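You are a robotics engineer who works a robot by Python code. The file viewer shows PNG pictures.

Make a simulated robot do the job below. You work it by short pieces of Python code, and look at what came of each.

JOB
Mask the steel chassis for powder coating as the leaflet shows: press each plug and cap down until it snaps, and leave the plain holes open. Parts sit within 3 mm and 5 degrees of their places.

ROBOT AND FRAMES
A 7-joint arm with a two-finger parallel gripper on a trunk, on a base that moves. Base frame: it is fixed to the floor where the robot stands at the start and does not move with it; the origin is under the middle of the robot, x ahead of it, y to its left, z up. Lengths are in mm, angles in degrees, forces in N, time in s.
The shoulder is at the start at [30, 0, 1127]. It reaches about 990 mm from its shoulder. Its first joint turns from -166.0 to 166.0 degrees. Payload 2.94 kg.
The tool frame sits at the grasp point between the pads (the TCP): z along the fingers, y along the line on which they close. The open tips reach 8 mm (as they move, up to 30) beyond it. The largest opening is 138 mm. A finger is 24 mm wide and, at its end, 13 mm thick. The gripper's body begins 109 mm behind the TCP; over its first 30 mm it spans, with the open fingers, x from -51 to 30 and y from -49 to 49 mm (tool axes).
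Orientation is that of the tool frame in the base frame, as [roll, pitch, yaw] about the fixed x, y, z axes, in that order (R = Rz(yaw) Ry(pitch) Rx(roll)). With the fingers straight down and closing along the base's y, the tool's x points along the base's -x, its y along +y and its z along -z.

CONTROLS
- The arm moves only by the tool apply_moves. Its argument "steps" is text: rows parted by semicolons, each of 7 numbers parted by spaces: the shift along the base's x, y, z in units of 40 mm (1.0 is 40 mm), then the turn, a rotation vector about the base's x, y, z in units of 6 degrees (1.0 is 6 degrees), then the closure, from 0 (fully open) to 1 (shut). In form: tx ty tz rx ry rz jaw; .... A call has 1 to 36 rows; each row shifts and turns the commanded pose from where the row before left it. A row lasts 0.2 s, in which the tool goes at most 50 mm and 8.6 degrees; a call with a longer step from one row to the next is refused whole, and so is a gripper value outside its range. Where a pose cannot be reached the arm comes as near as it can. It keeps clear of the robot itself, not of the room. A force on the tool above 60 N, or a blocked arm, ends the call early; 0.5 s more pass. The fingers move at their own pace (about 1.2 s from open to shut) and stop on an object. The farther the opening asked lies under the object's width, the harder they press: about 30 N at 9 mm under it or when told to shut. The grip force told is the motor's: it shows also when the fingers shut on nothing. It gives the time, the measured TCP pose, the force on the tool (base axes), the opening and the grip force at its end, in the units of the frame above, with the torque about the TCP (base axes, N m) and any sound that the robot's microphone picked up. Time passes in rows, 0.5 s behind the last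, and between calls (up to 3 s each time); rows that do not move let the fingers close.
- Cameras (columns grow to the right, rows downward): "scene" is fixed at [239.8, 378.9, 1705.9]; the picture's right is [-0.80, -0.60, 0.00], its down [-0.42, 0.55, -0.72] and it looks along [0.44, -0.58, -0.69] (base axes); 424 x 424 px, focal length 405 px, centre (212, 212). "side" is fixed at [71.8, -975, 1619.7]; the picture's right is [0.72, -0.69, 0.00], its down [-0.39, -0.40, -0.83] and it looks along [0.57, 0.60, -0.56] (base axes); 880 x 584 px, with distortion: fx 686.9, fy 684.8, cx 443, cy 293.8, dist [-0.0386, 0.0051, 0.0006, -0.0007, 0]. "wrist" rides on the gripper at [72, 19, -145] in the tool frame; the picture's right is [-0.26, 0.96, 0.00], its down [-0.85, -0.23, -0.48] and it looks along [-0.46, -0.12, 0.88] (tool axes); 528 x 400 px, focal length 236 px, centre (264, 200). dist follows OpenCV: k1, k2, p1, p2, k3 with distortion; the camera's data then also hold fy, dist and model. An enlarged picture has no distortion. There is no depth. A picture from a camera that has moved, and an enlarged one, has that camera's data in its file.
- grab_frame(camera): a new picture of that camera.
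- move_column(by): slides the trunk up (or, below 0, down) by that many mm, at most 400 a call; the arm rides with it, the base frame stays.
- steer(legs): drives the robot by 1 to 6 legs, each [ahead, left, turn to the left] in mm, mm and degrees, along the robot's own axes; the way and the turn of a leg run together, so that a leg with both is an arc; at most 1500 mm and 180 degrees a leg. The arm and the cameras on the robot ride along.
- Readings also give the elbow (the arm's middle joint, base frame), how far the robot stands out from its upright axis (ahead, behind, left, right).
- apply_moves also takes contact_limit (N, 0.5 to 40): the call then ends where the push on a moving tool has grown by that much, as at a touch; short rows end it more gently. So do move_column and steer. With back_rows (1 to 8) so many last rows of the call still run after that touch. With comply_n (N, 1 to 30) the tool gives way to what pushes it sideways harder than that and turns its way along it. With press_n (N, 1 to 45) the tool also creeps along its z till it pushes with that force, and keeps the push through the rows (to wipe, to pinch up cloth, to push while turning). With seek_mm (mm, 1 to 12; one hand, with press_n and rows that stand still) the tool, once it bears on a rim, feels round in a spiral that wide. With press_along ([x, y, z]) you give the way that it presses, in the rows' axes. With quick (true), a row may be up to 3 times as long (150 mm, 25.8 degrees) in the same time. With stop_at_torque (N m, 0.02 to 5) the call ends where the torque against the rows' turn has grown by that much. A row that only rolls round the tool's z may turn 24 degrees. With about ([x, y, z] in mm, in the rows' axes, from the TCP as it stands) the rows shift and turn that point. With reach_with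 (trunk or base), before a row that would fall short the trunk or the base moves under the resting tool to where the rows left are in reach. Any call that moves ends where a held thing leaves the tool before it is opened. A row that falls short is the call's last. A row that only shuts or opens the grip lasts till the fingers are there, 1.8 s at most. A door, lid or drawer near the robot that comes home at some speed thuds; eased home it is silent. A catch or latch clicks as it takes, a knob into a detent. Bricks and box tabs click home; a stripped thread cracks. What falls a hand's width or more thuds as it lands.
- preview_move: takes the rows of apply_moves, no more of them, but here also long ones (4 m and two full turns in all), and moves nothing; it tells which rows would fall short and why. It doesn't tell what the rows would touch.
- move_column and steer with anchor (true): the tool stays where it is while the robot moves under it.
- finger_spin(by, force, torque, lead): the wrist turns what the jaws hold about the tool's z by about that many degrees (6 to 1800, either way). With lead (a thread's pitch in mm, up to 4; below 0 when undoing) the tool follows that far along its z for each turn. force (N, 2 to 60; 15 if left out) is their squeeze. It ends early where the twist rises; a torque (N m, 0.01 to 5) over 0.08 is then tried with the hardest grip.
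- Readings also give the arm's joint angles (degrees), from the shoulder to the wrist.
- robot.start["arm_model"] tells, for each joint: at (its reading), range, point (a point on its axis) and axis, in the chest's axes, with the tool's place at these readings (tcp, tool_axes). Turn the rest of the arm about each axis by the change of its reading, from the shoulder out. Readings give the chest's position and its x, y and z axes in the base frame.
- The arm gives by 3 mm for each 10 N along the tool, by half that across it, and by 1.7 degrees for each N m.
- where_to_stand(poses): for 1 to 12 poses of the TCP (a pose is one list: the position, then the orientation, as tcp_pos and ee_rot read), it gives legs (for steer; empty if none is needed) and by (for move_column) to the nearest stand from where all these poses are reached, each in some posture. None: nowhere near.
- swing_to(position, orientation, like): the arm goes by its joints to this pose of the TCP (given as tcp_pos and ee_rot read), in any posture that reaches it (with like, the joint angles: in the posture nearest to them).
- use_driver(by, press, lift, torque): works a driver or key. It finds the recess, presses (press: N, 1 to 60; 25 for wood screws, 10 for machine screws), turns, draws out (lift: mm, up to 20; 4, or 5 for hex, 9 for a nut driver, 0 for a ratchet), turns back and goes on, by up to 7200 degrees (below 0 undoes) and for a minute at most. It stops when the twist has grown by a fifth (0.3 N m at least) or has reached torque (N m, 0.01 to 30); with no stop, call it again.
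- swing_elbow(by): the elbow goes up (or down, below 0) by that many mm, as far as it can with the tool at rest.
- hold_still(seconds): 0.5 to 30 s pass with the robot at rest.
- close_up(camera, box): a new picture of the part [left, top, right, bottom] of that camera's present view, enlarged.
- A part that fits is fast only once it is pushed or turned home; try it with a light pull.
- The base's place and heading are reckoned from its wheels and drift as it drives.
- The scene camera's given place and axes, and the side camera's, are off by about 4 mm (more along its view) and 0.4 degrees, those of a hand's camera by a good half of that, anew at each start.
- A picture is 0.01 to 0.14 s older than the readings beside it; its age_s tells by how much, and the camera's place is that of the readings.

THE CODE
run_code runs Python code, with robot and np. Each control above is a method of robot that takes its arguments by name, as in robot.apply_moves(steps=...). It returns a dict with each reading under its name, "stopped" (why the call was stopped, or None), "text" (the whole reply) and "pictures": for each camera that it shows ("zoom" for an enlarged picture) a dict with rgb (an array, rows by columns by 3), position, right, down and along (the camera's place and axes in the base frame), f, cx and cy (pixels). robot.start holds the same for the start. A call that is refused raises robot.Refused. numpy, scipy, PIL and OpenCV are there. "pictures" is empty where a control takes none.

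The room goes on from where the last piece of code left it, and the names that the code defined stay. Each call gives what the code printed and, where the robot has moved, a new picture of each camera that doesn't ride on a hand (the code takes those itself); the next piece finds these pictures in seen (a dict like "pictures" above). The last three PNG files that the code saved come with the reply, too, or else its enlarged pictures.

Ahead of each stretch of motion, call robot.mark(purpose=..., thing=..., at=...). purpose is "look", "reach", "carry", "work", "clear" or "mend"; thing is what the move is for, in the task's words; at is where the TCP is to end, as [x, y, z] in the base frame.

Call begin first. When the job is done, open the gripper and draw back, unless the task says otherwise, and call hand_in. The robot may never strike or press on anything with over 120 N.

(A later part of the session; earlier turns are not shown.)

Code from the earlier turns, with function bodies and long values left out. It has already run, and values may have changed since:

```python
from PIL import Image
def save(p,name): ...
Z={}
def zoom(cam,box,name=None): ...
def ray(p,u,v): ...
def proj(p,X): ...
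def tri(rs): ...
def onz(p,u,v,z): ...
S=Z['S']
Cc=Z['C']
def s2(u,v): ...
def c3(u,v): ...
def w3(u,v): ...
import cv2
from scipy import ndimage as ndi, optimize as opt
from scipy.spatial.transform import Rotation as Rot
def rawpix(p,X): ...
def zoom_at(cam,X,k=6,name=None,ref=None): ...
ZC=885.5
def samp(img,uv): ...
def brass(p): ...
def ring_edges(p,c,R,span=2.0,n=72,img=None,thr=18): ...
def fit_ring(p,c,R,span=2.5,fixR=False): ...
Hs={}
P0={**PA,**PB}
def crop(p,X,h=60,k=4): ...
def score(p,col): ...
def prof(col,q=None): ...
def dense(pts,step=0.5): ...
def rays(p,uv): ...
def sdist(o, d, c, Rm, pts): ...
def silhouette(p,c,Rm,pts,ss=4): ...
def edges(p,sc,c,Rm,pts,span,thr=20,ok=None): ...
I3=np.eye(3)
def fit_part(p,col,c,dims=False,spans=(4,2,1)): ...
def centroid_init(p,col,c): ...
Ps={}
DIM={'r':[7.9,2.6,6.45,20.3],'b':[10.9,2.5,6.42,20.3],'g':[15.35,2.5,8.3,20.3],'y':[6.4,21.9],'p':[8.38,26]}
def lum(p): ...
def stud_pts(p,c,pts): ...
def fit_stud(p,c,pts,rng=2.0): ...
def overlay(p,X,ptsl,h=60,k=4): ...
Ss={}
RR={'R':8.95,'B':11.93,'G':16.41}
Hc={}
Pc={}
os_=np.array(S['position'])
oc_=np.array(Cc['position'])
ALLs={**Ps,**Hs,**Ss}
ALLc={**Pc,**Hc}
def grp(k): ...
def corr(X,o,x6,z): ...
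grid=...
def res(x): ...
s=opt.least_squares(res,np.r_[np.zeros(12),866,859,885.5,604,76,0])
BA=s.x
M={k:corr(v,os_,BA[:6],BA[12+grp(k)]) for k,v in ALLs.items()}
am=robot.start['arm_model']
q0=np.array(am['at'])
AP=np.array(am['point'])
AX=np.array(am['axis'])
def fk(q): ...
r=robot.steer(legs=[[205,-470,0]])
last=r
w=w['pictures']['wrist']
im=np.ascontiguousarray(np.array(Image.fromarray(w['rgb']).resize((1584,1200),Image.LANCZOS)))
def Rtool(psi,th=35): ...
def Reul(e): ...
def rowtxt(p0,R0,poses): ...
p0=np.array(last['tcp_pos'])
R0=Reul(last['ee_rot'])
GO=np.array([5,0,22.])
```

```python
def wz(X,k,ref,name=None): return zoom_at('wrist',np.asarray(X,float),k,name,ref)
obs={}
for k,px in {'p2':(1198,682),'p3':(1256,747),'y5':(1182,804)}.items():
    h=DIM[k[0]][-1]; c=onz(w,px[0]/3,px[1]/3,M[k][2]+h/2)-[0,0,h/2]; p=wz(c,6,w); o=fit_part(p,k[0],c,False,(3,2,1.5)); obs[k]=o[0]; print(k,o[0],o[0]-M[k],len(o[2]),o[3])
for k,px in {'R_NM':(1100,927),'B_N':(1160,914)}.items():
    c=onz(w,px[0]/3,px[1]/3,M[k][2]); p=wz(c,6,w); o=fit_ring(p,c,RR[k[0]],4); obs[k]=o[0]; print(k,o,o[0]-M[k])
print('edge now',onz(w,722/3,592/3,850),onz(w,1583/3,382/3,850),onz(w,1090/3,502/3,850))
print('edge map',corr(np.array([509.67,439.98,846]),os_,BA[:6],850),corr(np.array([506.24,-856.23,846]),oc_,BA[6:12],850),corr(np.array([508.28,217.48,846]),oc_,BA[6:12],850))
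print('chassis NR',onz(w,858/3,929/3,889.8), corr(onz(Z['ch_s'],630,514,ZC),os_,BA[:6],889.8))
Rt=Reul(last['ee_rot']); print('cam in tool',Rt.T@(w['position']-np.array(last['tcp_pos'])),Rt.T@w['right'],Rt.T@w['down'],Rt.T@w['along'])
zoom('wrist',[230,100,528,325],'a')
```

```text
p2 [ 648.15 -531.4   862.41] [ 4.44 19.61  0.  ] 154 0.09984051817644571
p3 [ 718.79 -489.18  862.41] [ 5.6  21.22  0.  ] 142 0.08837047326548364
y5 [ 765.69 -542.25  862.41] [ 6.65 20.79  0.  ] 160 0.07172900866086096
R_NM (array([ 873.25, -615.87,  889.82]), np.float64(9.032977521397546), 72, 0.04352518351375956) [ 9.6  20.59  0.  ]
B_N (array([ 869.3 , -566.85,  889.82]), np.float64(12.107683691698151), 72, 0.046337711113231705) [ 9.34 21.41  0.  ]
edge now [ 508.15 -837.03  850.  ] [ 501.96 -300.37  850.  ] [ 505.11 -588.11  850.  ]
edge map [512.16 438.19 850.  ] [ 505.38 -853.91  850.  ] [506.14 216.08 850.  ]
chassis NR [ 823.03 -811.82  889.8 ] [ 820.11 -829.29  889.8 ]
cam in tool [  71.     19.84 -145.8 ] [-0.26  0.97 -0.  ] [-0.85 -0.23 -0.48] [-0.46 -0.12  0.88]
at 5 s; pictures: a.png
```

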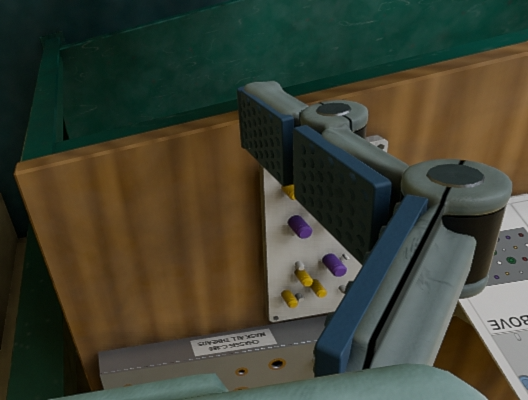

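```python
from scipy.interpolate import CubicSpline, PchipInterpolator
from scipy.spatial import cKDTree
def toodo(X,dx=3,dy=20,a=0.7):
    c=np.array([700,-540,0.]); return Rot.from_euler('z',a,degrees=True).apply(np.asarray(X,float)-c)+c+[dx,dy,0]
O={k:toodo(v) for k,v in M.items()}
LF=toodo(np.array([[840,-2,1115],[826,-423,1116],[690,2,850],[677,-419,850],[888,-3,850],[872,-423,850]]))
def quad(a,b,c,d,n=60,m=45):
    s,t=np.meshgrid(np.linspace(0,1,n),np.linspace(0,1,m)); s=s.reshape(-1,1);t=t.reshape(-1,1)
    return (a*(1-s)+b*s)*(1-t)+(c*(1-s)+d*s)*t
leaf=cKDTree(np.vstack([quad(*LF[[0,1,2,3]]),quad(*LF[[0,1,4,5]]),quad(LF[0],LF[0],LF[2],LF[4],25),quad(LF[1],LF[1],LF[3],LF[5],25)]))
def box(x,y,z,st=12):
    g=[np.linspace(a,b,max(2,int((b-a)/st)+1)) for a,b in (x,y,z)]; P=np.stack(np.meshgrid(*g),-1).reshape(-1,3)
    on=np.zeros(len(P),bool)
    for i,(a,b) in enumerate((x,y,z)): on|=np.isclose(P[:,i],a)|np.isclose(P[:,i],b)
    return P[on]
HAND=np.vstack([box((-13,13),(-32,32),(-10,30)),box((-15,15),(-62,62),(-109,-10)),box((-51,32),(-49,49),(-200,-109)),box((30,105),(-10,48),(-185,-130)),box((-52,52),(-52,52),(-325,-200)),box((-10,20),(-12,12),(30,52))])
SH=np.array([237,-459,1127.])
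def clear(p,Rm):
    P=p+HAND@Rm.T; wr=p-272*Rm[:,2]; d=np.linalg.norm(wr-SH); u=(wr-SH)/d; up=np.array([0,0,1.])-u*u[2]; up/=np.linalg.norm(up)
    el=(SH+wr)/2+0.7*up*np.sqrt(max(357**2-d*d/4,0)); F=wr+np.outer(np.linspace(0,1,12),el-wr)
    return min(leaf.query(P)[0].min(),leaf.query(F)[0].min()-55),d
ZT=30.
def Tpt(th): return np.array([2+th*4/35,0,ZT])
def pose_at(X,psi,th):
    Rm=Rtool(psi,th); return np.asarray(X,float)-Rm@Tpt(th),Rm
for k in ['R_NL','R_FL','B_L','R_ML','r6','b3','g2','Y_FL','Y_NL','P_NL']:
    for th in (20,28,35):
        print(k,th,[(psi,*np.round(clear(*pose_at(O[k]+[0,0,7],psi,th))).astype(int).tolist()) for psi in (0,15,30,45,60)])
def angles(Rm):
    y=Rm[:,1]; psi=np.degrees(np.arctan2(-y[0],y[1])); z=Rot.from_euler('z',-psi,degrees=True).apply(Rm[:,2]); return psi,np.degrees(np.arctan2(z[0],-z[2]))
def cur(): return np.array(last['tcp_pos'],float),Reul(last['ee_rot'])
def jawv(mm): return float(np.clip(1-mm/138,0,1))
JAW=0.
def plan(wps,jaw=None,vmax=46,acc=14,jaw_from=0.0,jaw_to=0.7,rad=90):
    # wps: list of (tcp position, R); corners are rounded, speed is eased in and out
    p0,R0=cur(); P=[p0]+[np.asarray(a,float) for a,b in wps]; Rs=[R0]+[b for a,b in wps]
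    L=[np.linalg.norm(b-a)+1e-6 for a,b in zip(P[:-1],P[1:])]; U=np.r_[0,np.cumsum(L)]
    Q=[np.r_[a,u] for a,u in zip(P,U)]; pts=[Q[0]]
    for i in range(1,len(P)-1):
        fa=min(rad/L[i-1],0.5); fb=min(rad/L[i],0.5)
        a=Q[i]+(Q[i-1]-Q[i])*fa; b=Q[i]+(Q[i+1]-Q[i])*fb
        pts+=[(1-t)**2*a+2*t*(1-t)*Q[i]+t*t*b for t in np.linspace(0,1,15)]
    pts=np.array(pts+[Q[-1]]); us=np.linspace(0,U[-1],600); X=np.stack([np.interp(us,pts[:,3],pts[:,i]) for i in range(3)],1)
    rv=PchipInterpolator(U,[Rot.from_matrix(a@R0.T).as_rotvec() for a in Rs])
    RV=Rot.from_rotvec(rv(us)); ds=np.maximum(np.linalg.norm(np.diff(X,axis=0),axis=1),np.degrees((RV[1:]*RV[:-1].inv()).magnitude())*46/7.5)
    s=np.r_[0,np.cumsum(ds)]; n=1
    while True:
        v=np.minimum(np.minimum((np.arange(n)+.7)*acc,(n-np.arange(n)-.3)*acc),vmax)
        if v.sum()>=s[-1]: break
        n+=1
    sk=np.cumsum(v)*s[-1]/v.sum(); uk=np.interp(sk,s,us); j1=JAW if jaw is None else jaw
    return [(np.array([np.interp(u,us,X[:,i]) for i in range(3)]),Rot.from_rotvec(rv(u)).as_matrix()@R0,(j1 if a/s[-1]>=jaw_from else JAW)) for u,a in zip(uk,sk)]
def check(ps):
    c=np.array([clear(p,Rm) for p,Rm,j in ps]); t=robot.preview_move(steps=rowtxt(*cur(),ps))['text']
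    print(len(ps),'rows; leaflet clearance %.0f; wrist dist %.0f..%.0f;'%(c[:,0].min(),c[:,1].min(),c[:,1].max()),t); return c[:,0].min(),t
LOG=[]
def run(ps,**kw):
    global last,JAW
    r=robot.apply_moves(steps=rowtxt(*cur(),ps) if not isinstance(ps,str) else ps,**kw); last=r; LOG.append({k:v for k,v in r.items() if k!='pictures'})
    JAW=ps[-1][2] if not isinstance(ps,str) else float(ps.split()[-1])
    ex={k:v for k,v in r.items() if k not in robot.start and k not in('text','pictures')}
    print('t',r['clock'],'tcp',r['tcp_pos'],r['ee_rot'],'F',r['ft_force'],'open',r['opening'],r['gripper_force'],'stop',r['stopped'],ex, '' if isinstance(ps,str) else 'err %s'%(np.array(r['tcp_pos'])-ps[-1][0]))
    return r
ps=plan([pose_at([630,-520,1070],-5,8),pose_at([620,-200,1020],25,15),pose_at(O['r3']+[0,0,55],40,20)],jawv(34),jaw_from=0.3); check(ps)
```

```text
R_NL 20 [(0, 3, 532), (15, 1, 537), (30, 4, 548), (45, 12, 566), (60, 25, 588)]
R_NL 28 [(0, 3, 493), (15, 2, 499), (30, 7, 516), (45, 16, 542), (60, 29, 574)]
R_NL 35 [(0, 3, 461), (15, 3, 469), (30, 9, 491), (45, 20, 524), (60, 30, 565)]
R_FL 20 [(0, 31, 697), (15, 58, 701), (30, 67, 712), (45, 78, 730), (60, 86, 752)]
R_FL 28 [(0, 18, 658), (15, 61, 664), (30, 85, 680), (45, 100, 706), (60, 108, 737)]
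R_FL 35 [(0, 13, 626), (15, 60, 633), (30, 94, 655), (45, 110, 687), (60, 117, 726)]
B_L 20 [(0, 18, 644), (15, 49, 648), (30, 67, 660), (45, 69, 677), (60, 74, 700)]
B_L 28 [(0, 14, 605), (15, 49, 611), (30, 61, 628), (45, 68, 653), (60, 74, 685)]
B_L 35 [(0, 14, 573), (15, 42, 581), (30, 58, 603), (45, 67, 635), (60, 74, 675)]
R_ML 20 [(0, 63, 643), (15, 90, 649), (30, 95, 662), (45, 100, 681), (60, 102, 704)]
R_ML 28 [(0, 61, 604), (15, 84, 613), (30, 94, 632), (45, 100, 659), (60, 104, 692)]
R_ML 35 [(0, 61, 572), (15, 81, 584), (30, 93, 608), (45, 100, 643), (60, 106, 684)]
r6 20 [(0, 51, 640), (15, 47, 620), (30, 39, 605), (45, 36, 597), (60, 31, 597)]
r6 28 [(0, 52, 622), (15, 51, 593), (30, 41, 571), (45, 36, 559), (60, 28, 559)]
r6 35 [(0, 53, 608), (15, 53, 571), (30, 44, 543), (45, 36, 528), (60, 27, 528)]
b3 20 [(0, 16, 670), (15, 14, 651), (30, 9, 638), (45, 9, 631), (60, 10, 633)]
b3 28 [(0, 20, 649), (15, 14, 621), (30, 8, 602), (45, 5, 593), (60, 5, 595)]
b3 35 [(0, 23, 633), (15, 15, 598), (30, 6, 573), (45, 5, 562), (60, 2, 565)]
g2 20 [(0, 13, 703), (15, 6, 685), (30, 2, 673), (45, 1, 668), (60, 3, 671)]
g2 28 [(0, 13, 679), (15, 4, 654), (30, 1, 636), (45, 2, 630), (60, 2, 634)]
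g2 35 [(0, 13, 662), (15, 3, 629), (30, 2, 607), (45, 2, 598), (60, 1, 604)]
Y_FL 20 [(0, 71, 694), (15, 93, 700), (30, 103, 713), (45, 114, 732), (60, 123, 755)]
Y_FL 28 [(0, 68, 656), (15, 101, 664), (30, 124, 683), (45, 136, 710), (60, 141, 743)]
Y_FL 35 [(0, 64, 624), (15, 104, 635), (30, 127, 659), (45, 136, 693), (60, 142, 734)]
Y_NL 20 [(0, 56, 586), (15, 65, 592), (30, 68, 606), (45, 71, 625), (60, 81, 648)]
Y_NL 28 [(0, 54, 547), (15, 65, 556), (30, 68, 576), (45, 74, 604), (60, 86, 637)]
Y_NL 35 [(0, 54, 515), (15, 65, 527), (30, 69, 553), (45, 77, 588), (60, 90, 629)]
P_NL 20 [(0, 53, 536), (15, 54, 543), (30, 59, 557), (45, 68, 576), (60, 81, 600)]
P_NL 28 [(0, 53, 497), (15, 56, 507), (30, 62, 527), (45, 72, 556), (60, 85, 589)]
P_NL 35 [(0, 53, 465), (15, 57, 478), (30, 65, 504), (45, 76, 540), (60, 86, 582)]
24 rows; leaflet clearance 91; wrist dist 399..574; every row is in reach
at 5 s; pictures: scene, side
```

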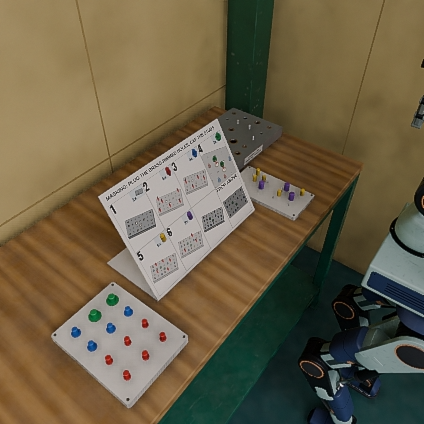

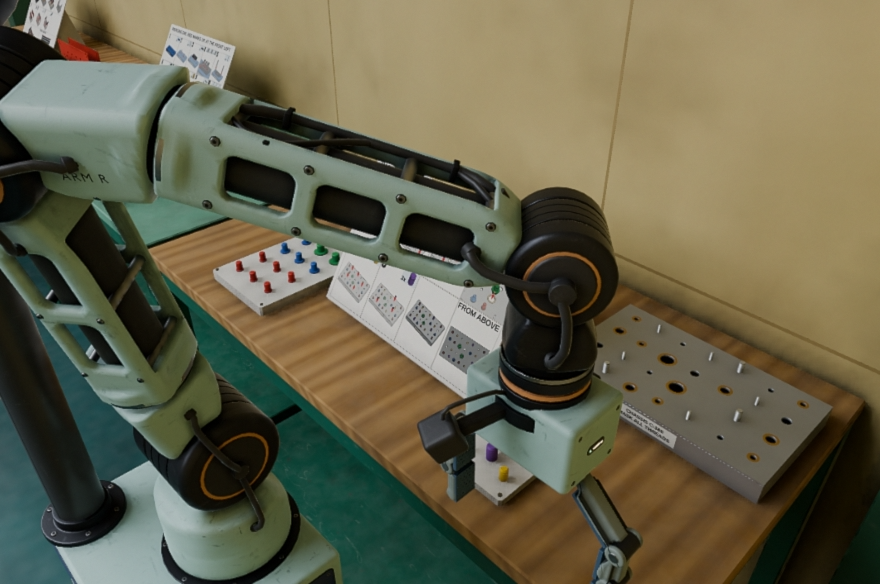

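```python
robot.mark(purpose='reach',thing='red plug',at=[float(x) for x in pose_at(O['r3']+[0,0,7],40,20)[0]])
r=run(ps); print(r['text'])
def wframe(name=None):
    global w
    w=robot.grab_frame(camera='wrist')['pictures']['wrist']
    if name:
        im=np.ascontiguousarray(np.array(Image.fromarray(w['rgb']).resize((1056,800),Image.LANCZOS)))
        for k,v in O.items():
            u=proj(w,v)*2
            if 0<u[0]<1056 and 0<u[1]<800 and (v-w['position'])@w['along']>0: cv2.circle(im,(int(u[0]),int(u[1])),2,(255,0,255),-1)
        Image.fromarray(im).save(name+'.png')
    return w
wframe('a'); p,Rm=cur(); wz(p+Rm@[0,0,30],3,w,'b'); zoom_at('scene',p,4,'c')
```

```text
t 10.6 tcp [595.7, 89.8, 955.2] [-179.7, 20.0, -140.0] F [0.0, 0.3, -0.3] open 34.3 0.0 stop None {"joints allow a turn about the tool's z of": [190.0, -230.0]} err [ 0.22 -1.24  0.31]
clock: 10.6
tcp_pos: [595.7, 89.8, 955.2]
ee_rot: [-179.7, 20.0, -140.0]
ft_force: [0.0, 0.3, -0.3]
ft_torque: [-0.01, -0.02, 0.01]
opening: 34.3
gripper_force: 0.0
joint angles: [-57.5, 40.6, 2.3, 83.7, -13.6, 37.7, 29.0]
elbow: [371.4, -236.9, 1381.9]
joints allow a turn about the tool's z of: [190.0, -230.0]
trunk travel left (down, up): [-347.0, 106.0]
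robot x, y, heading: [209.7, -457.7, 0.6]
stands out: [430.0, 283.0, 582.0, 283.0]
chest position: [206.9, -459.4, 1127.0]
chest axes: [[0.9999, 0.0103, 0.0], [-0.0103, 0.9999, -0.0001], [0.0, 0.0001, 1.0]]
at 11 s; pictures: scene, side, a.png, b.png, c.png
```

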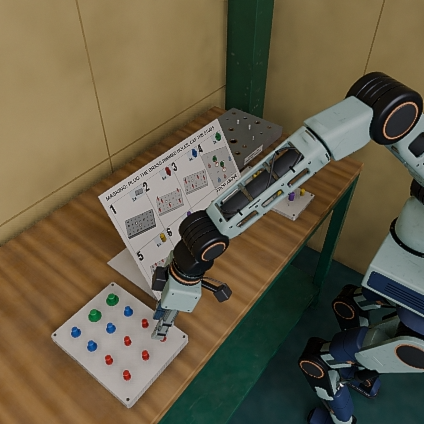

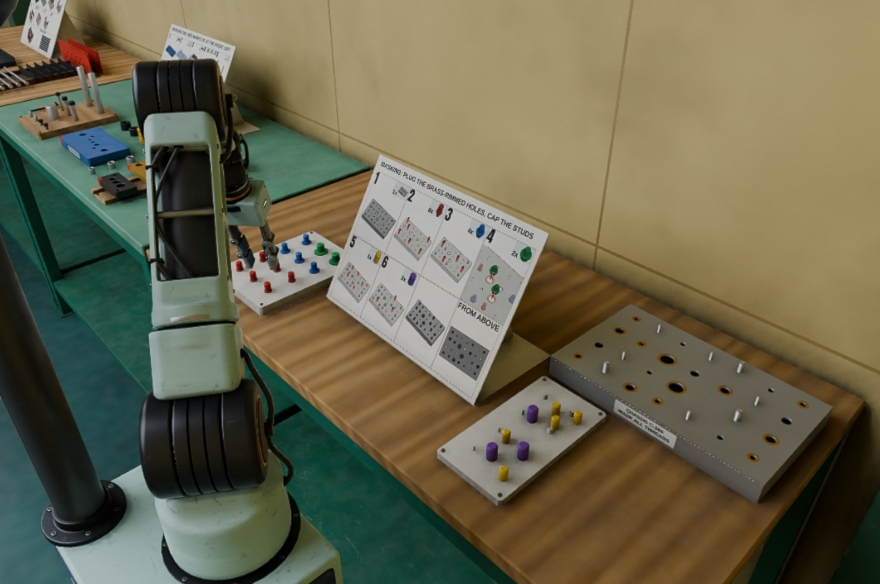

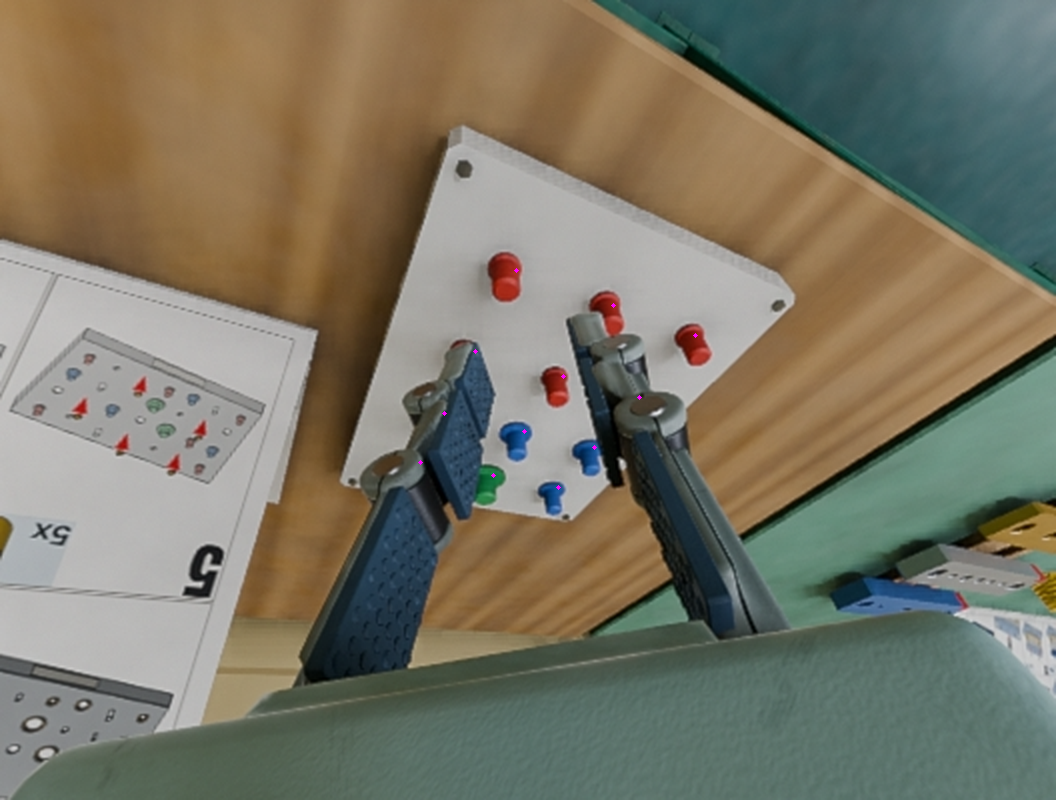

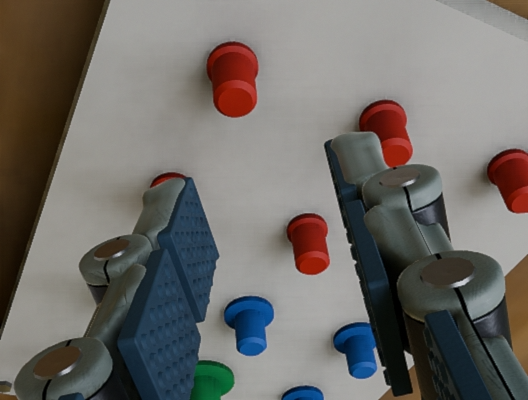

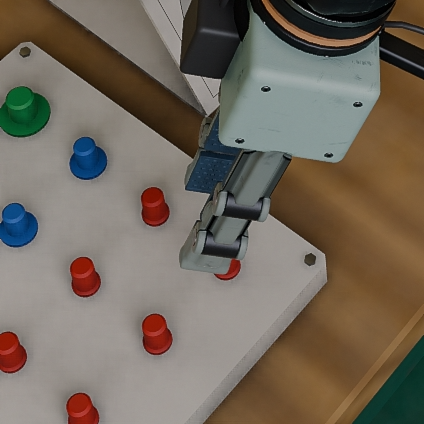

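```python
def camfix(p,x6):
    Rm=Rot.from_rotvec(np.radians(x6[3:])); q=dict(p); q['position']=np.array(p['position'])+x6[:3]
    for k in('right','down','along'): q[k]=Rm.apply(p[k])
    return q
W1=w; V1={}
for k in ['r3','r2','r1','r5','b2','b4','b1','g1']:
    p=wz(O[k]+[0,0,10],5,w); c=centroid_init(p,k[0],O[k]); o=fit_part(p,k[0],c,False,(3,1.5,.8)); V1[k]=(p,o[2]); print(k,o[0],o[0]-O[k],len(o[2]),round(o[3],3))
    o=fit_part(p,k[0],o[0],True,(.8,)); print('    ',o[0],o[1],round(o[3],3))
p,Rm=cur()
pl=wz(p+Rm@[0,-17,15],6,w); pr=wz(p+Rm@[0,20,15],6,w)
Image.fromarray(np.hstack([pl['rgb'],pr['rgb']])).resize((2112,800),Image.BICUBIC).save('a.png')
pm=p-(O['r3']-M['r3'])
fs=zoom_at('side',pm,6); Image.fromarray(fs['rgb']).crop((240,140,640,440)).resize((1200,900),Image.BICUBIC).save('b.png')
fc=zoom_at('scene',pm,6); Image.fromarray(fc['rgb']).resize((1272,1272),Image.BICUBIC).save('c.png')
```

```text
r3 [600.83  89.02 870.23] [ 0.58 -6.02  0.  ] 160 0.054
     [600.94  89.09 870.23] [ 7.98  2.74  6.52 19.93] 0.025
r2 [600.73 144.77 870.23] [ 0.92 -5.24  0.  ] 120 0.031
     [600.78 144.81 870.23] [ 7.94  2.85  6.45 20.09] 0.036
r1 [600.74 200.67 870.23] [ 1.36 -4.19  0.  ] 160 0.052
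     [600.76 200.71 870.23] [ 7.98  2.8   6.51 20.25] 0.019
r5 [656.43 144.99 870.23] [ 1.67 -5.32  0.  ] 160 0.035
     [656.45 145.01 870.23] [ 7.94  2.86  6.48 20.24] 0.023
b2 [712.16 145.32 870.23] [ 2.38 -5.45  0.  ] 160 0.048
     [712.18 145.34 870.23] [10.92  2.63  6.38 20.26] 0.028
b4 [768.16 201.61 870.23] [ 3.77 -4.49  0.  ] 160 0.066
     [768.17 201.62 870.23] [10.91  2.6   6.33 20.3 ] 0.023
b1 [712.31 201.28 870.23] [ 2.9  -4.56  0.  ] 140 0.037
     [712.35 201.32 870.23] [10.96  2.51  6.39 20.26] 0.031
g1 [767.82 145.5  870.23] [ 2.97 -5.65  0.  ] 101 0.04
     [767.85 145.53 870.23] [15.37  2.77  8.26 20.26] 0.025
at 11 s; pictures: b.png, c.png
```

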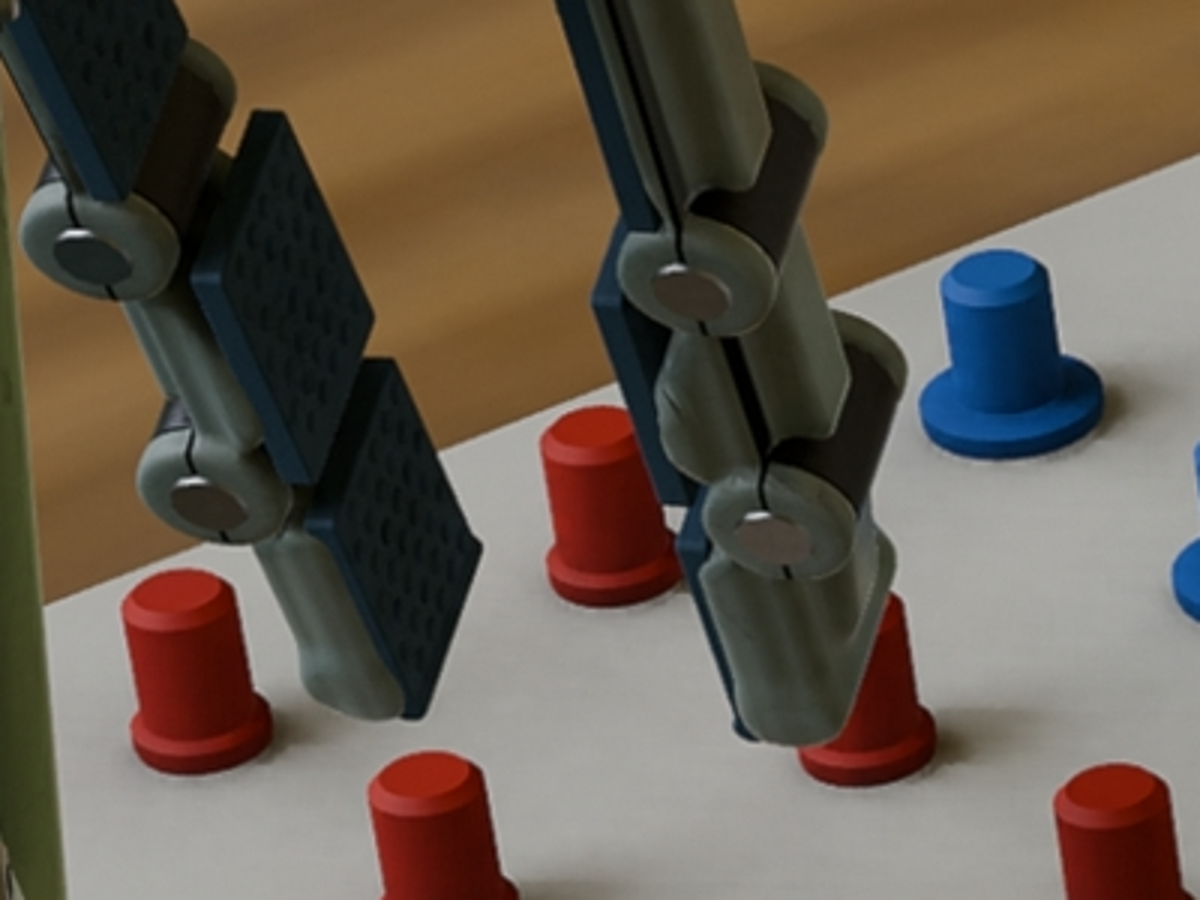

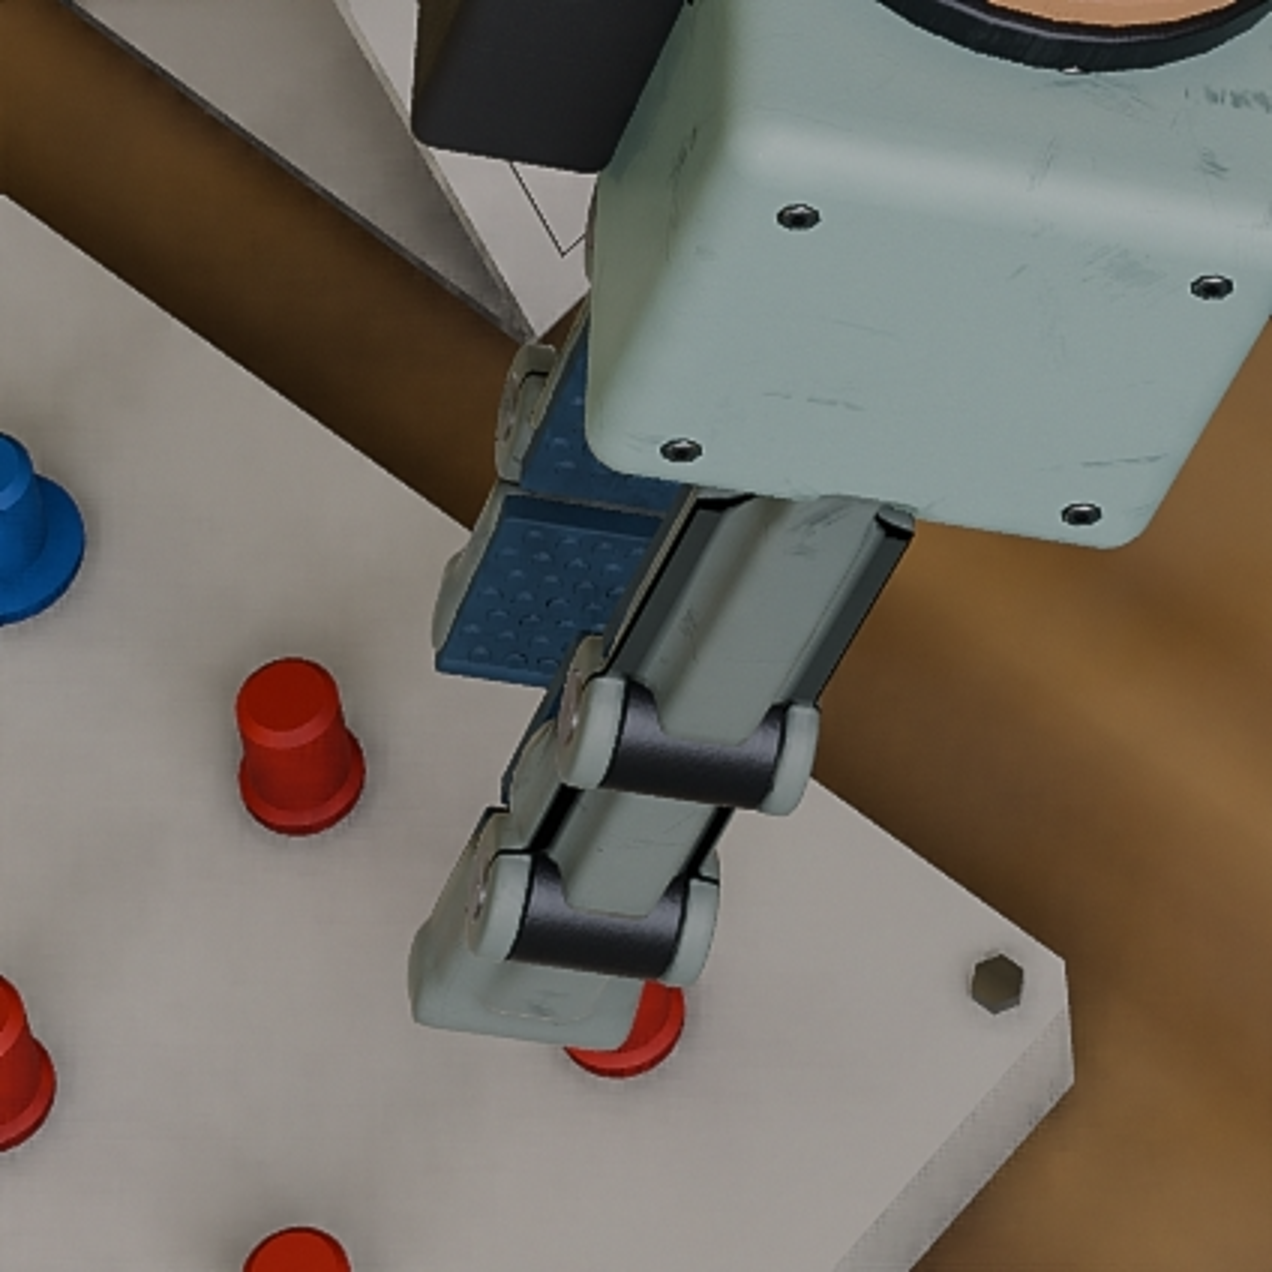

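View /workdir/runs/start0/a.png

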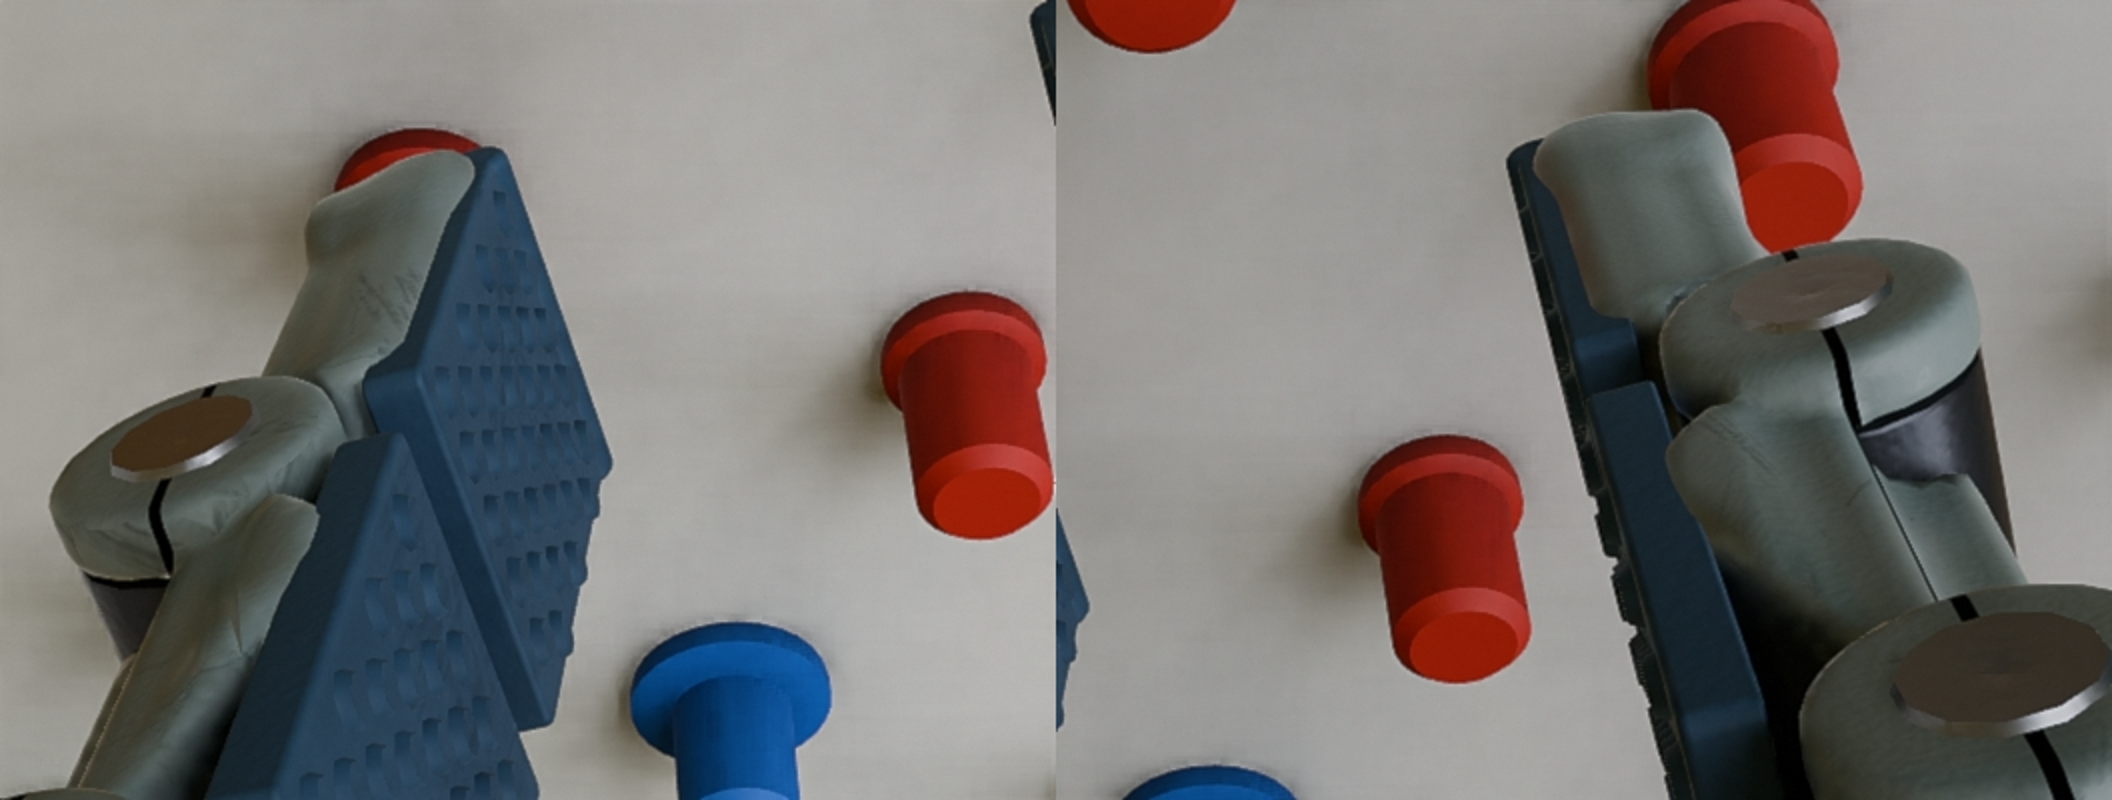

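```python
DIM={'r':[7.92,2.7,6.46,20.2],'b':[10.9,2.55,6.4,20.2],'g':[15.35,2.55,8.3,20.2],'y':[6.4,21.9],'p':[8.38,26]}
def pnp(V,MAP,x0):
    def res(x):
        r=[]
        for k,(p,e) in V.items():
            o,d=rays(camfix(p,x),e[::2]); r.append(sdist(o,d,MAP[k],I3,prof(k[0])))
        return np.concatenate(r)
    s=opt.least_squares(res,x0,loss='soft_l1',f_scale=0.15); return s.x,np.median(np.abs(s.fun))
x1,e=pnp(V1,M,np.r_[4,-13,0,0,0,0]); print(x1,e)
p,Rm=cur()
def to_tool(X,x=x1,wc=W1,p=p,Rm=Rm):
    Y=Rot.from_rotvec(np.radians(x[3:])).inv().apply(X-wc['position']-x[:3])+wc['position']; return Rm.T@(Y-p)
fsf=camfix(fs,BA[:6]); fcf=camfix(fc,BA[6:12]); plf=camfix(pl,x1); prf=camfix(pr,x1)
sd=lambda u,v:ray(fsf,240+u/3,140+v/3)
for n,rs in {'pin-':[ray(plf,91,217),sd(773,541)],'pin+':[ray(prf,377.5,143),sd(209,506)],'pin2+':[ray(prf,473,334),sd(92,260)],'tip-near':[ray(plf,250,73.5),sd(735,735)],'tip+near':[ray(prf,224.5,76),sd(423,719)],'tip-far':[ray(plf,306.5,233.5),ray(fcf,434/3,670/3)]}.items():
    X,e=tri(rs); print(n,X,e,to_tool(X))
def tool_ray(pic,u,v):
    o,d=ray(pic,u,v); return Rm.T@(o-p),Rm.T@d
for n,pic,uv,xx in [('tip-near',pl,(250,73.5),11.5),('tip-far',pl,(306.5,233.5),-11.5),('back-near',pl,(207.5,185),11.5),('back-far',pl,(276.5,362.5),-11.5),('tip+near',pr,(224.5,76),11.5),('pin-',pl,(91,217),13),('pin+',pr,(377.5,143),13)]:
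    o,d=tool_ray(pic,*uv); print(n,o+d*(xx-o[0])/d[0])
print(o)
```

```text
[ 4.45 -9.85 -1.05 -0.46  0.05 -0.54] 0.09201459373607958
pin- [607.01  44.91 957.87] [0.01, 0.01] [ 13.8  -29.76  -9.14]
pin+ [567.54  92.79 957.41] [0.22, 0.22] [13.89 32.29 -9.37]
pin2+ [556.49  85.25 994.92] [0.07, 0.07] [ 13.81  33.08 -49.19]
tip-near [608.89  63.83 924.37] [0.03, 0.03] [ 12.36 -15.97  26.79]
tip+near [586.62  90.66 923.95] [0.14, 0.14] [12.57 18.89 26.78]
tip-far [626.22  78.36 932.55] [0.06, 0.06] [-11.69 -15.82  26.7 ]
tip-near [ 11.5  -16.5   29.34]
tip-far [-11.5 -15.7  26.4]
back-near [ 11.5  -18.23  -2.99]
back-far [-11.5  -17.42  -4.94]
tip+near [11.5  18.78 29.54]
pin- [ 13.   -30.46  -7.26]
pin+ [13.   32.65 -6.86]
[  71.59   20.3  -143.76]
at 11 s; pictures: none, as the robot has not moved
```

```python
TC=np.array([71.7,19.4,-145.]); RC=np.array([[-0.2631,0.9647,-0.0006],[-0.8481,-0.2315,-0.4766],[-0.46,-0.1249,0.8791]]).T
u_,_,vt=np.linalg.svd(RC); RC=u_@vt
def tool_of(pic):
    A_=np.stack([pic['right'],pic['down'],pic['along']],1)@RC.T; u_,_,vt=np.linalg.svd(A_); A_=u_@vt
    return np.array(pic['position'])-A_@TC,A_
pw,Rw=tool_of(W1); print(pw,Rot.from_matrix(Rw).as_euler('xyz',degrees=True),'cmd',ps[-1][0])
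ZT=25.5
def Tpt(th): return np.array([2.4+th*4/35,0.45,ZT])
YAW=0.45
def m2o_vec(v): return Rot.from_euler('z',YAW,degrees=True).apply(v)
pm,Rmm=tool_of(camfix(W1,x1))
c=fit_part(camfix(V1['r3'][0],x1),'r',M['r3'],False,(1.5,.8))[0]; print(c,M['r3'],'tool in map',pm,Rot.from_matrix(Rmm).as_euler('xyz',degrees=True))
def rel(dv,jaw=None,vmax=25,acc=9,dR=None,**kw):
    p,Rm=cur(); return plan([(p+dv,Rm if dR is None else dR@Rm)],jaw,vmax,acc,**kw)
d=c+[0,0,7]-(pm+Rmm@Tpt(20)); print(d)
r=run(rel(m2o_vec(d)))
wframe(); pw2,Rw2=tool_of(w); print(pw2-pw, Rot.from_matrix(Rw2).as_euler('xyz',degrees=True))
z=wz(pw2+Rw2@[0,0,22],4,w); Image.fromarray(z['rgb']).resize((1056,800),Image.BICUBIC).save('a.png')
zoom_at('side',M['r3']+[0,0,20],6,'b')
```

```text
[595.26  90.78 953.79] [-179.75   19.87 -139.99] cmd [595.48  91.04 954.89]
[604.79  76.22 870.23] [604.78  76.25 870.23] tool in map [600.16  79.05 952.17] [-179.41   19.54 -140.42]
[  1.58  -5.6  -49.34]
t 12.0 tcp [598.8, 83.3, 905.1] [-179.8, 20.0, -139.9] F [0.3, 0.9, -0.1] open 34.3 0.0 stop None {"joints allow a turn about the tool's z of": [190.0, -230.0]} err [ 1.48 -0.91 -0.76]
[  2.8   -5.08 -48.21] [-179.79   19.92 -139.89]
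at 12 s; pictures: scene, side, a.png, b.png
```

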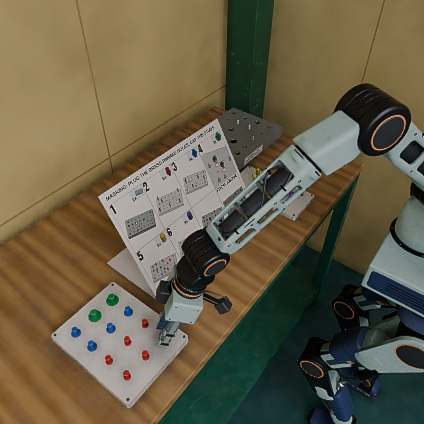

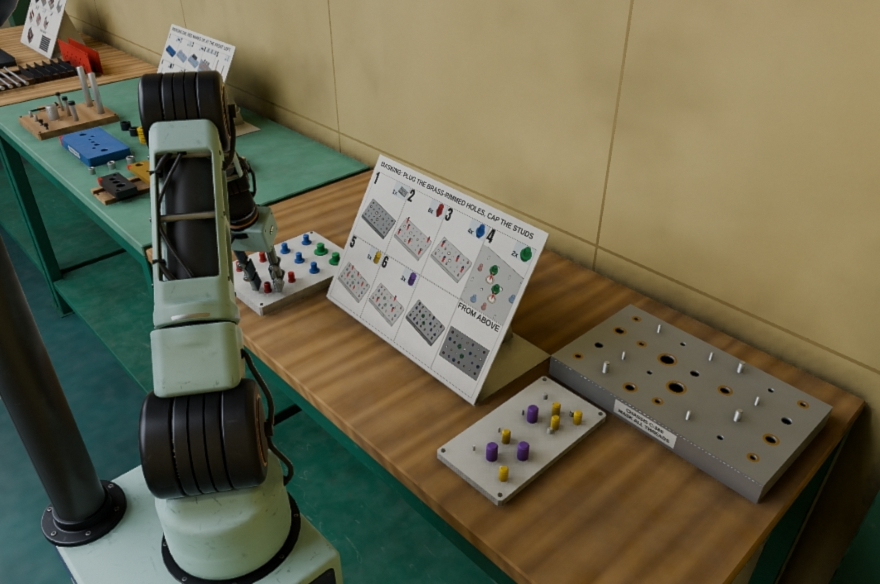

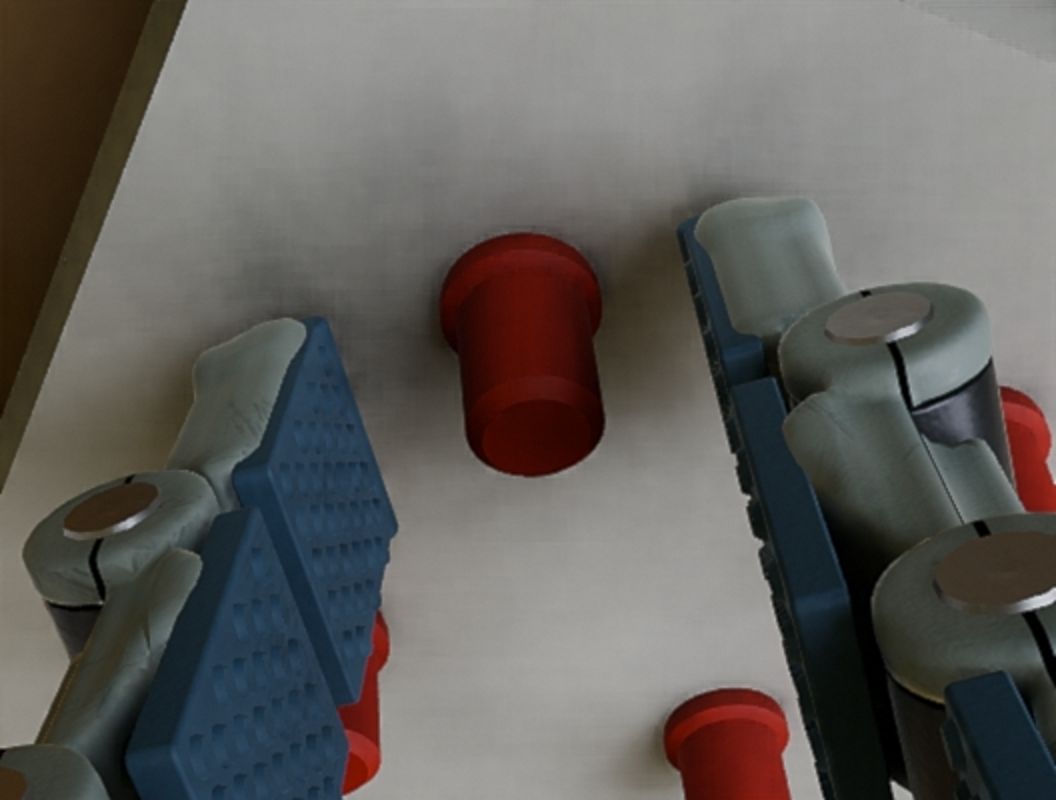

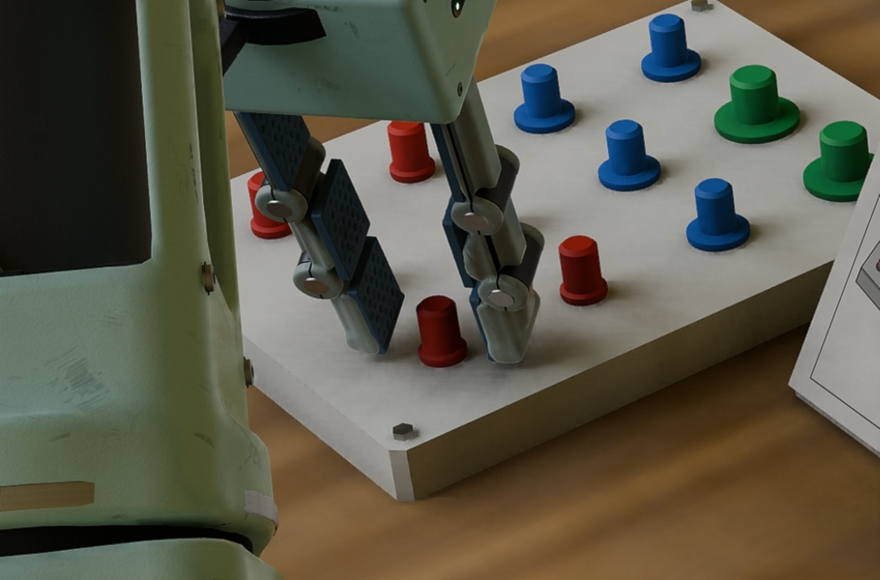

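```python
def to_cur_tool(X,pic): 
    p,Rm=tool_of(pic); return Rm.T@(X-p)
def hidden(Xt,half,rad):
    # Xt: point in tool frame; is the sight line blocked by fingers / body?
    t=np.linspace(0.05,1,120)[:,None]; P=TC+(Xt-TC)*t; m=rad*t[:,0]
    f=(np.abs(P[:,0])<13+m)&(P[:,2]<26+m)&(P[:,2]>-110)&(np.abs(P[:,1])>half-m)&(np.abs(P[:,1])<half+np.where(P[:,2]>2,13,25)+m)
    b=(P[:,0]<31+m)&(P[:,2]<-109+m)&(np.abs(P[:,1])<50)
    h=(HELD is not None)&(np.abs(P[:,1])<(16 if HELD and HELD[0] in 'bg' else 9)+m)&(P[:,0]>-8-m)&(P[:,0]<22+m)&(P[:,2]>5)&(P[:,2]<45+m)
    return bool((f|b|h).any())
HELD=None
STAND={k:M[k].copy() for k in P0}      # parts standing somewhere (map frame)
OPEN={k:M[k].copy() for k in Hs}       # open brass rims
X6=None
def pred_x6(wc):
    # odometry -> map guess, from the nearest earlier fix
    p=np.array(wc['position']); q,x=min(FIX,key=lambda a:np.linalg.norm(a[0]-p))
    t=x[:3]+Rot.from_euler('z',-YAW,degrees=True).apply(p-q)-(p-q); Rm=tool_of(wc)[1]
    return np.r_[t,Rm@MOUNT+[0,0,-YAW]]
FIX=[(np.array(W1['position']),x1)]; MOUNT=Rw.T@(x1[3:]+[0,0,YAW])*0.7
def ring_init(p,c,R):
    lab,n=ndi.label(ndi.gaussian_filter(brass(p),1)>42); u=proj(p,c); best=None; sc=p['f']/((c-p['position'])@p['along'])
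    for i,sl in enumerate(ndi.find_objects(lab)):
        wd=max(sl[1].stop-sl[1].start,sl[0].stop-sl[0].start)
        if not 1.2*R*sc<wd<2.8*R*sc: continue
        cc=np.array([(sl[1].stop+sl[1].start)/2,(sl[0].stop+sl[0].start)/2]); dd=np.linalg.norm(cc-u)
        if best is None or dd<best[0]: best=(dd,cc)
    if best is None: return c
    X=onz(p,*best[1],c[2]); return X if np.linalg.norm(X-c)<14 else c
def ring_res(p,e,c,R):
    o,d=rays(p,e); P=o+d*((c[2]-o[2])/d[:,2])[:,None]; v=P-c; rr=np.linalg.norm(v,axis=1); n=v/rr[:,None]
    m=np.cross(np.cross([0,0,1.],n),d); m/=np.linalg.norm(m,axis=1)[:,None]; return (rr-R)*np.abs((n*m).sum(1))
def locate(nmax=7,verbose=False,must=None):
    global X6,LOC,VIEW
    wframe(); x0=pred_x6(w); wf=camfix(w,x0); pm,Rm=tool_of(wf); half=last['opening']/2; c=[]
    for k,v in {**STAND,**OPEN}.items():
        X=v+[0,0,0 if k in OPEN else 10]; u=proj(wf,X); dd=np.linalg.norm(X-pm)
        if (X-wf['position'])@wf['along']<40 or not(25<u[0]<503 and 25<u[1]<375) or dd>260: continue
        if k!=must and hidden(Rm.T@(X-pm),half,5): continue
        c.append((0 if k==must else dd,k,v))
    F={}
    for dd,k,v in sorted(c,key=lambda a:a[0])[:nmax]:
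        X=v+[0,0,0 if k in OPEN else 10]; dep=(X-wf['position'])@wf['along']
        pic=wz(X,float(np.clip(dep/40,2,5)),wf); pf=camfix(pic,x0)
        F[k]=[pic,v,ring_init(pf,v,RR[k[0]]) if k in OPEN else centroid_init(pf,k[0],v)]
    off=np.median([f[2]-f[1] for f in F.values()],0); V={}
    for k,(pic,v,ci) in F.items():
        pf=camfix(pic,x0); ci=ci if np.linalg.norm(ci-v-off)<2.5 else v+off
        try:
            if k in OPEN:
                o=fit_ring(pf,ci,RR[k[0]],3,True); e=ring_edges(pf,o[0],RR[k[0]],1.5); good=len(e)>28 and o[3]<0.2
                e=e[np.abs(ring_res(pf,e,o[0],RR[k[0]]))<0.45]
            else:
                o=fit_part(pf,k[0],ci,False,(3,1.5,.8)); e=o[2]; good=len(e)>70 and o[3]<0.13
                e=e[np.abs(sdist(*rays(pf,e),o[0],I3,prof(k[0])))<0.4][::2]
        except Exception as ex: continue
        if verbose: print('  ',k,o[0]-v,len(e),round(o[3],3),good)
        if good: V[k]=(pic,v,e)
    def res(x):
        r=[]
        for k,(pic,v,e) in V.items():
            pf=camfix(pic,x); a=ring_res(pf,e,v,RR[k[0]]) if k in OPEN else sdist(*rays(pf,e),v,I3,prof(k[0]))
            r.append(a/np.sqrt(len(a))*1.4/(0.07 if k in OPEN else 0.14))
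        return np.concatenate(r+[(x[:3]-x0[:3])/[2,2,1.0],(x[3:]-x0[3:])/0.25])
    s=opt.least_squares(res,x0); X6=s.x; VIEW=V; LOC={}
    for k,(pic,v,e) in V.items():
        pf=camfix(pic,X6); f=(lambda y:ring_res(pf,e,v+np.r_[y,0],RR[k[0]])) if k in OPEN else (lambda y:sdist(*rays(pf,e),v+np.r_[y,0],I3,prof(k[0])))
        LOC[k]=v+np.r_[opt.least_squares(f,[0,0],loss='soft_l1',f_scale=.1).x,0]
    if len(V)>=3: FIX.insert(0,(np.array(w['position']),X6)); HIST.append((tool_of(w),X6,{k:(dict((a,b) for a,b in pic.items() if a!='rgb'),v,e) for k,(pic,v,e) in V.items()}))
    print('fix',X6,{k:np.round((LOC[k]-V[k][1])[:2],2).tolist() for k in V})
    return tool_of(camfix(w,X6))
HIST=[]
pm,Rmm=locate(verbose=True,must='r3')
print('plug point in tool',Rmm.T@(LOC['r3']+[0,0,7]-pm),'want',Tpt(20))
```

```text
r3 [2.35 2.16 0.  ] 80 0.093 True
   r5 [3.09 3.09 0.  ] 80 0.08 True
   r1 [2.21 3.87 0.  ] 80 0.083 True
   b2 [3.89 3.18 0.  ] 80 0.066 True
   g1 [4.61 3.2  0.  ] 79 0.075 True
   b4 [4.62 4.12 0.  ] 80 0.048 True
fix [  3.46 -10.81  -2.64  -0.44   0.07  -0.61] {'r3': [0.05, -0.01], 'r5': [0.06, 0.04], 'r1': [-0.04, 0.09], 'b2': [0.1, 0.02], 'g1': [0.02, -0.07], 'b4': [-0.07, -0.01]}
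plug point in tool [ 4.4   0.96 25.1 ] want [ 4.69  0.45 25.5 ]
at 12 s; pictures: 152_zoom.png, 153_zoom.png, 154_zoom.png
```

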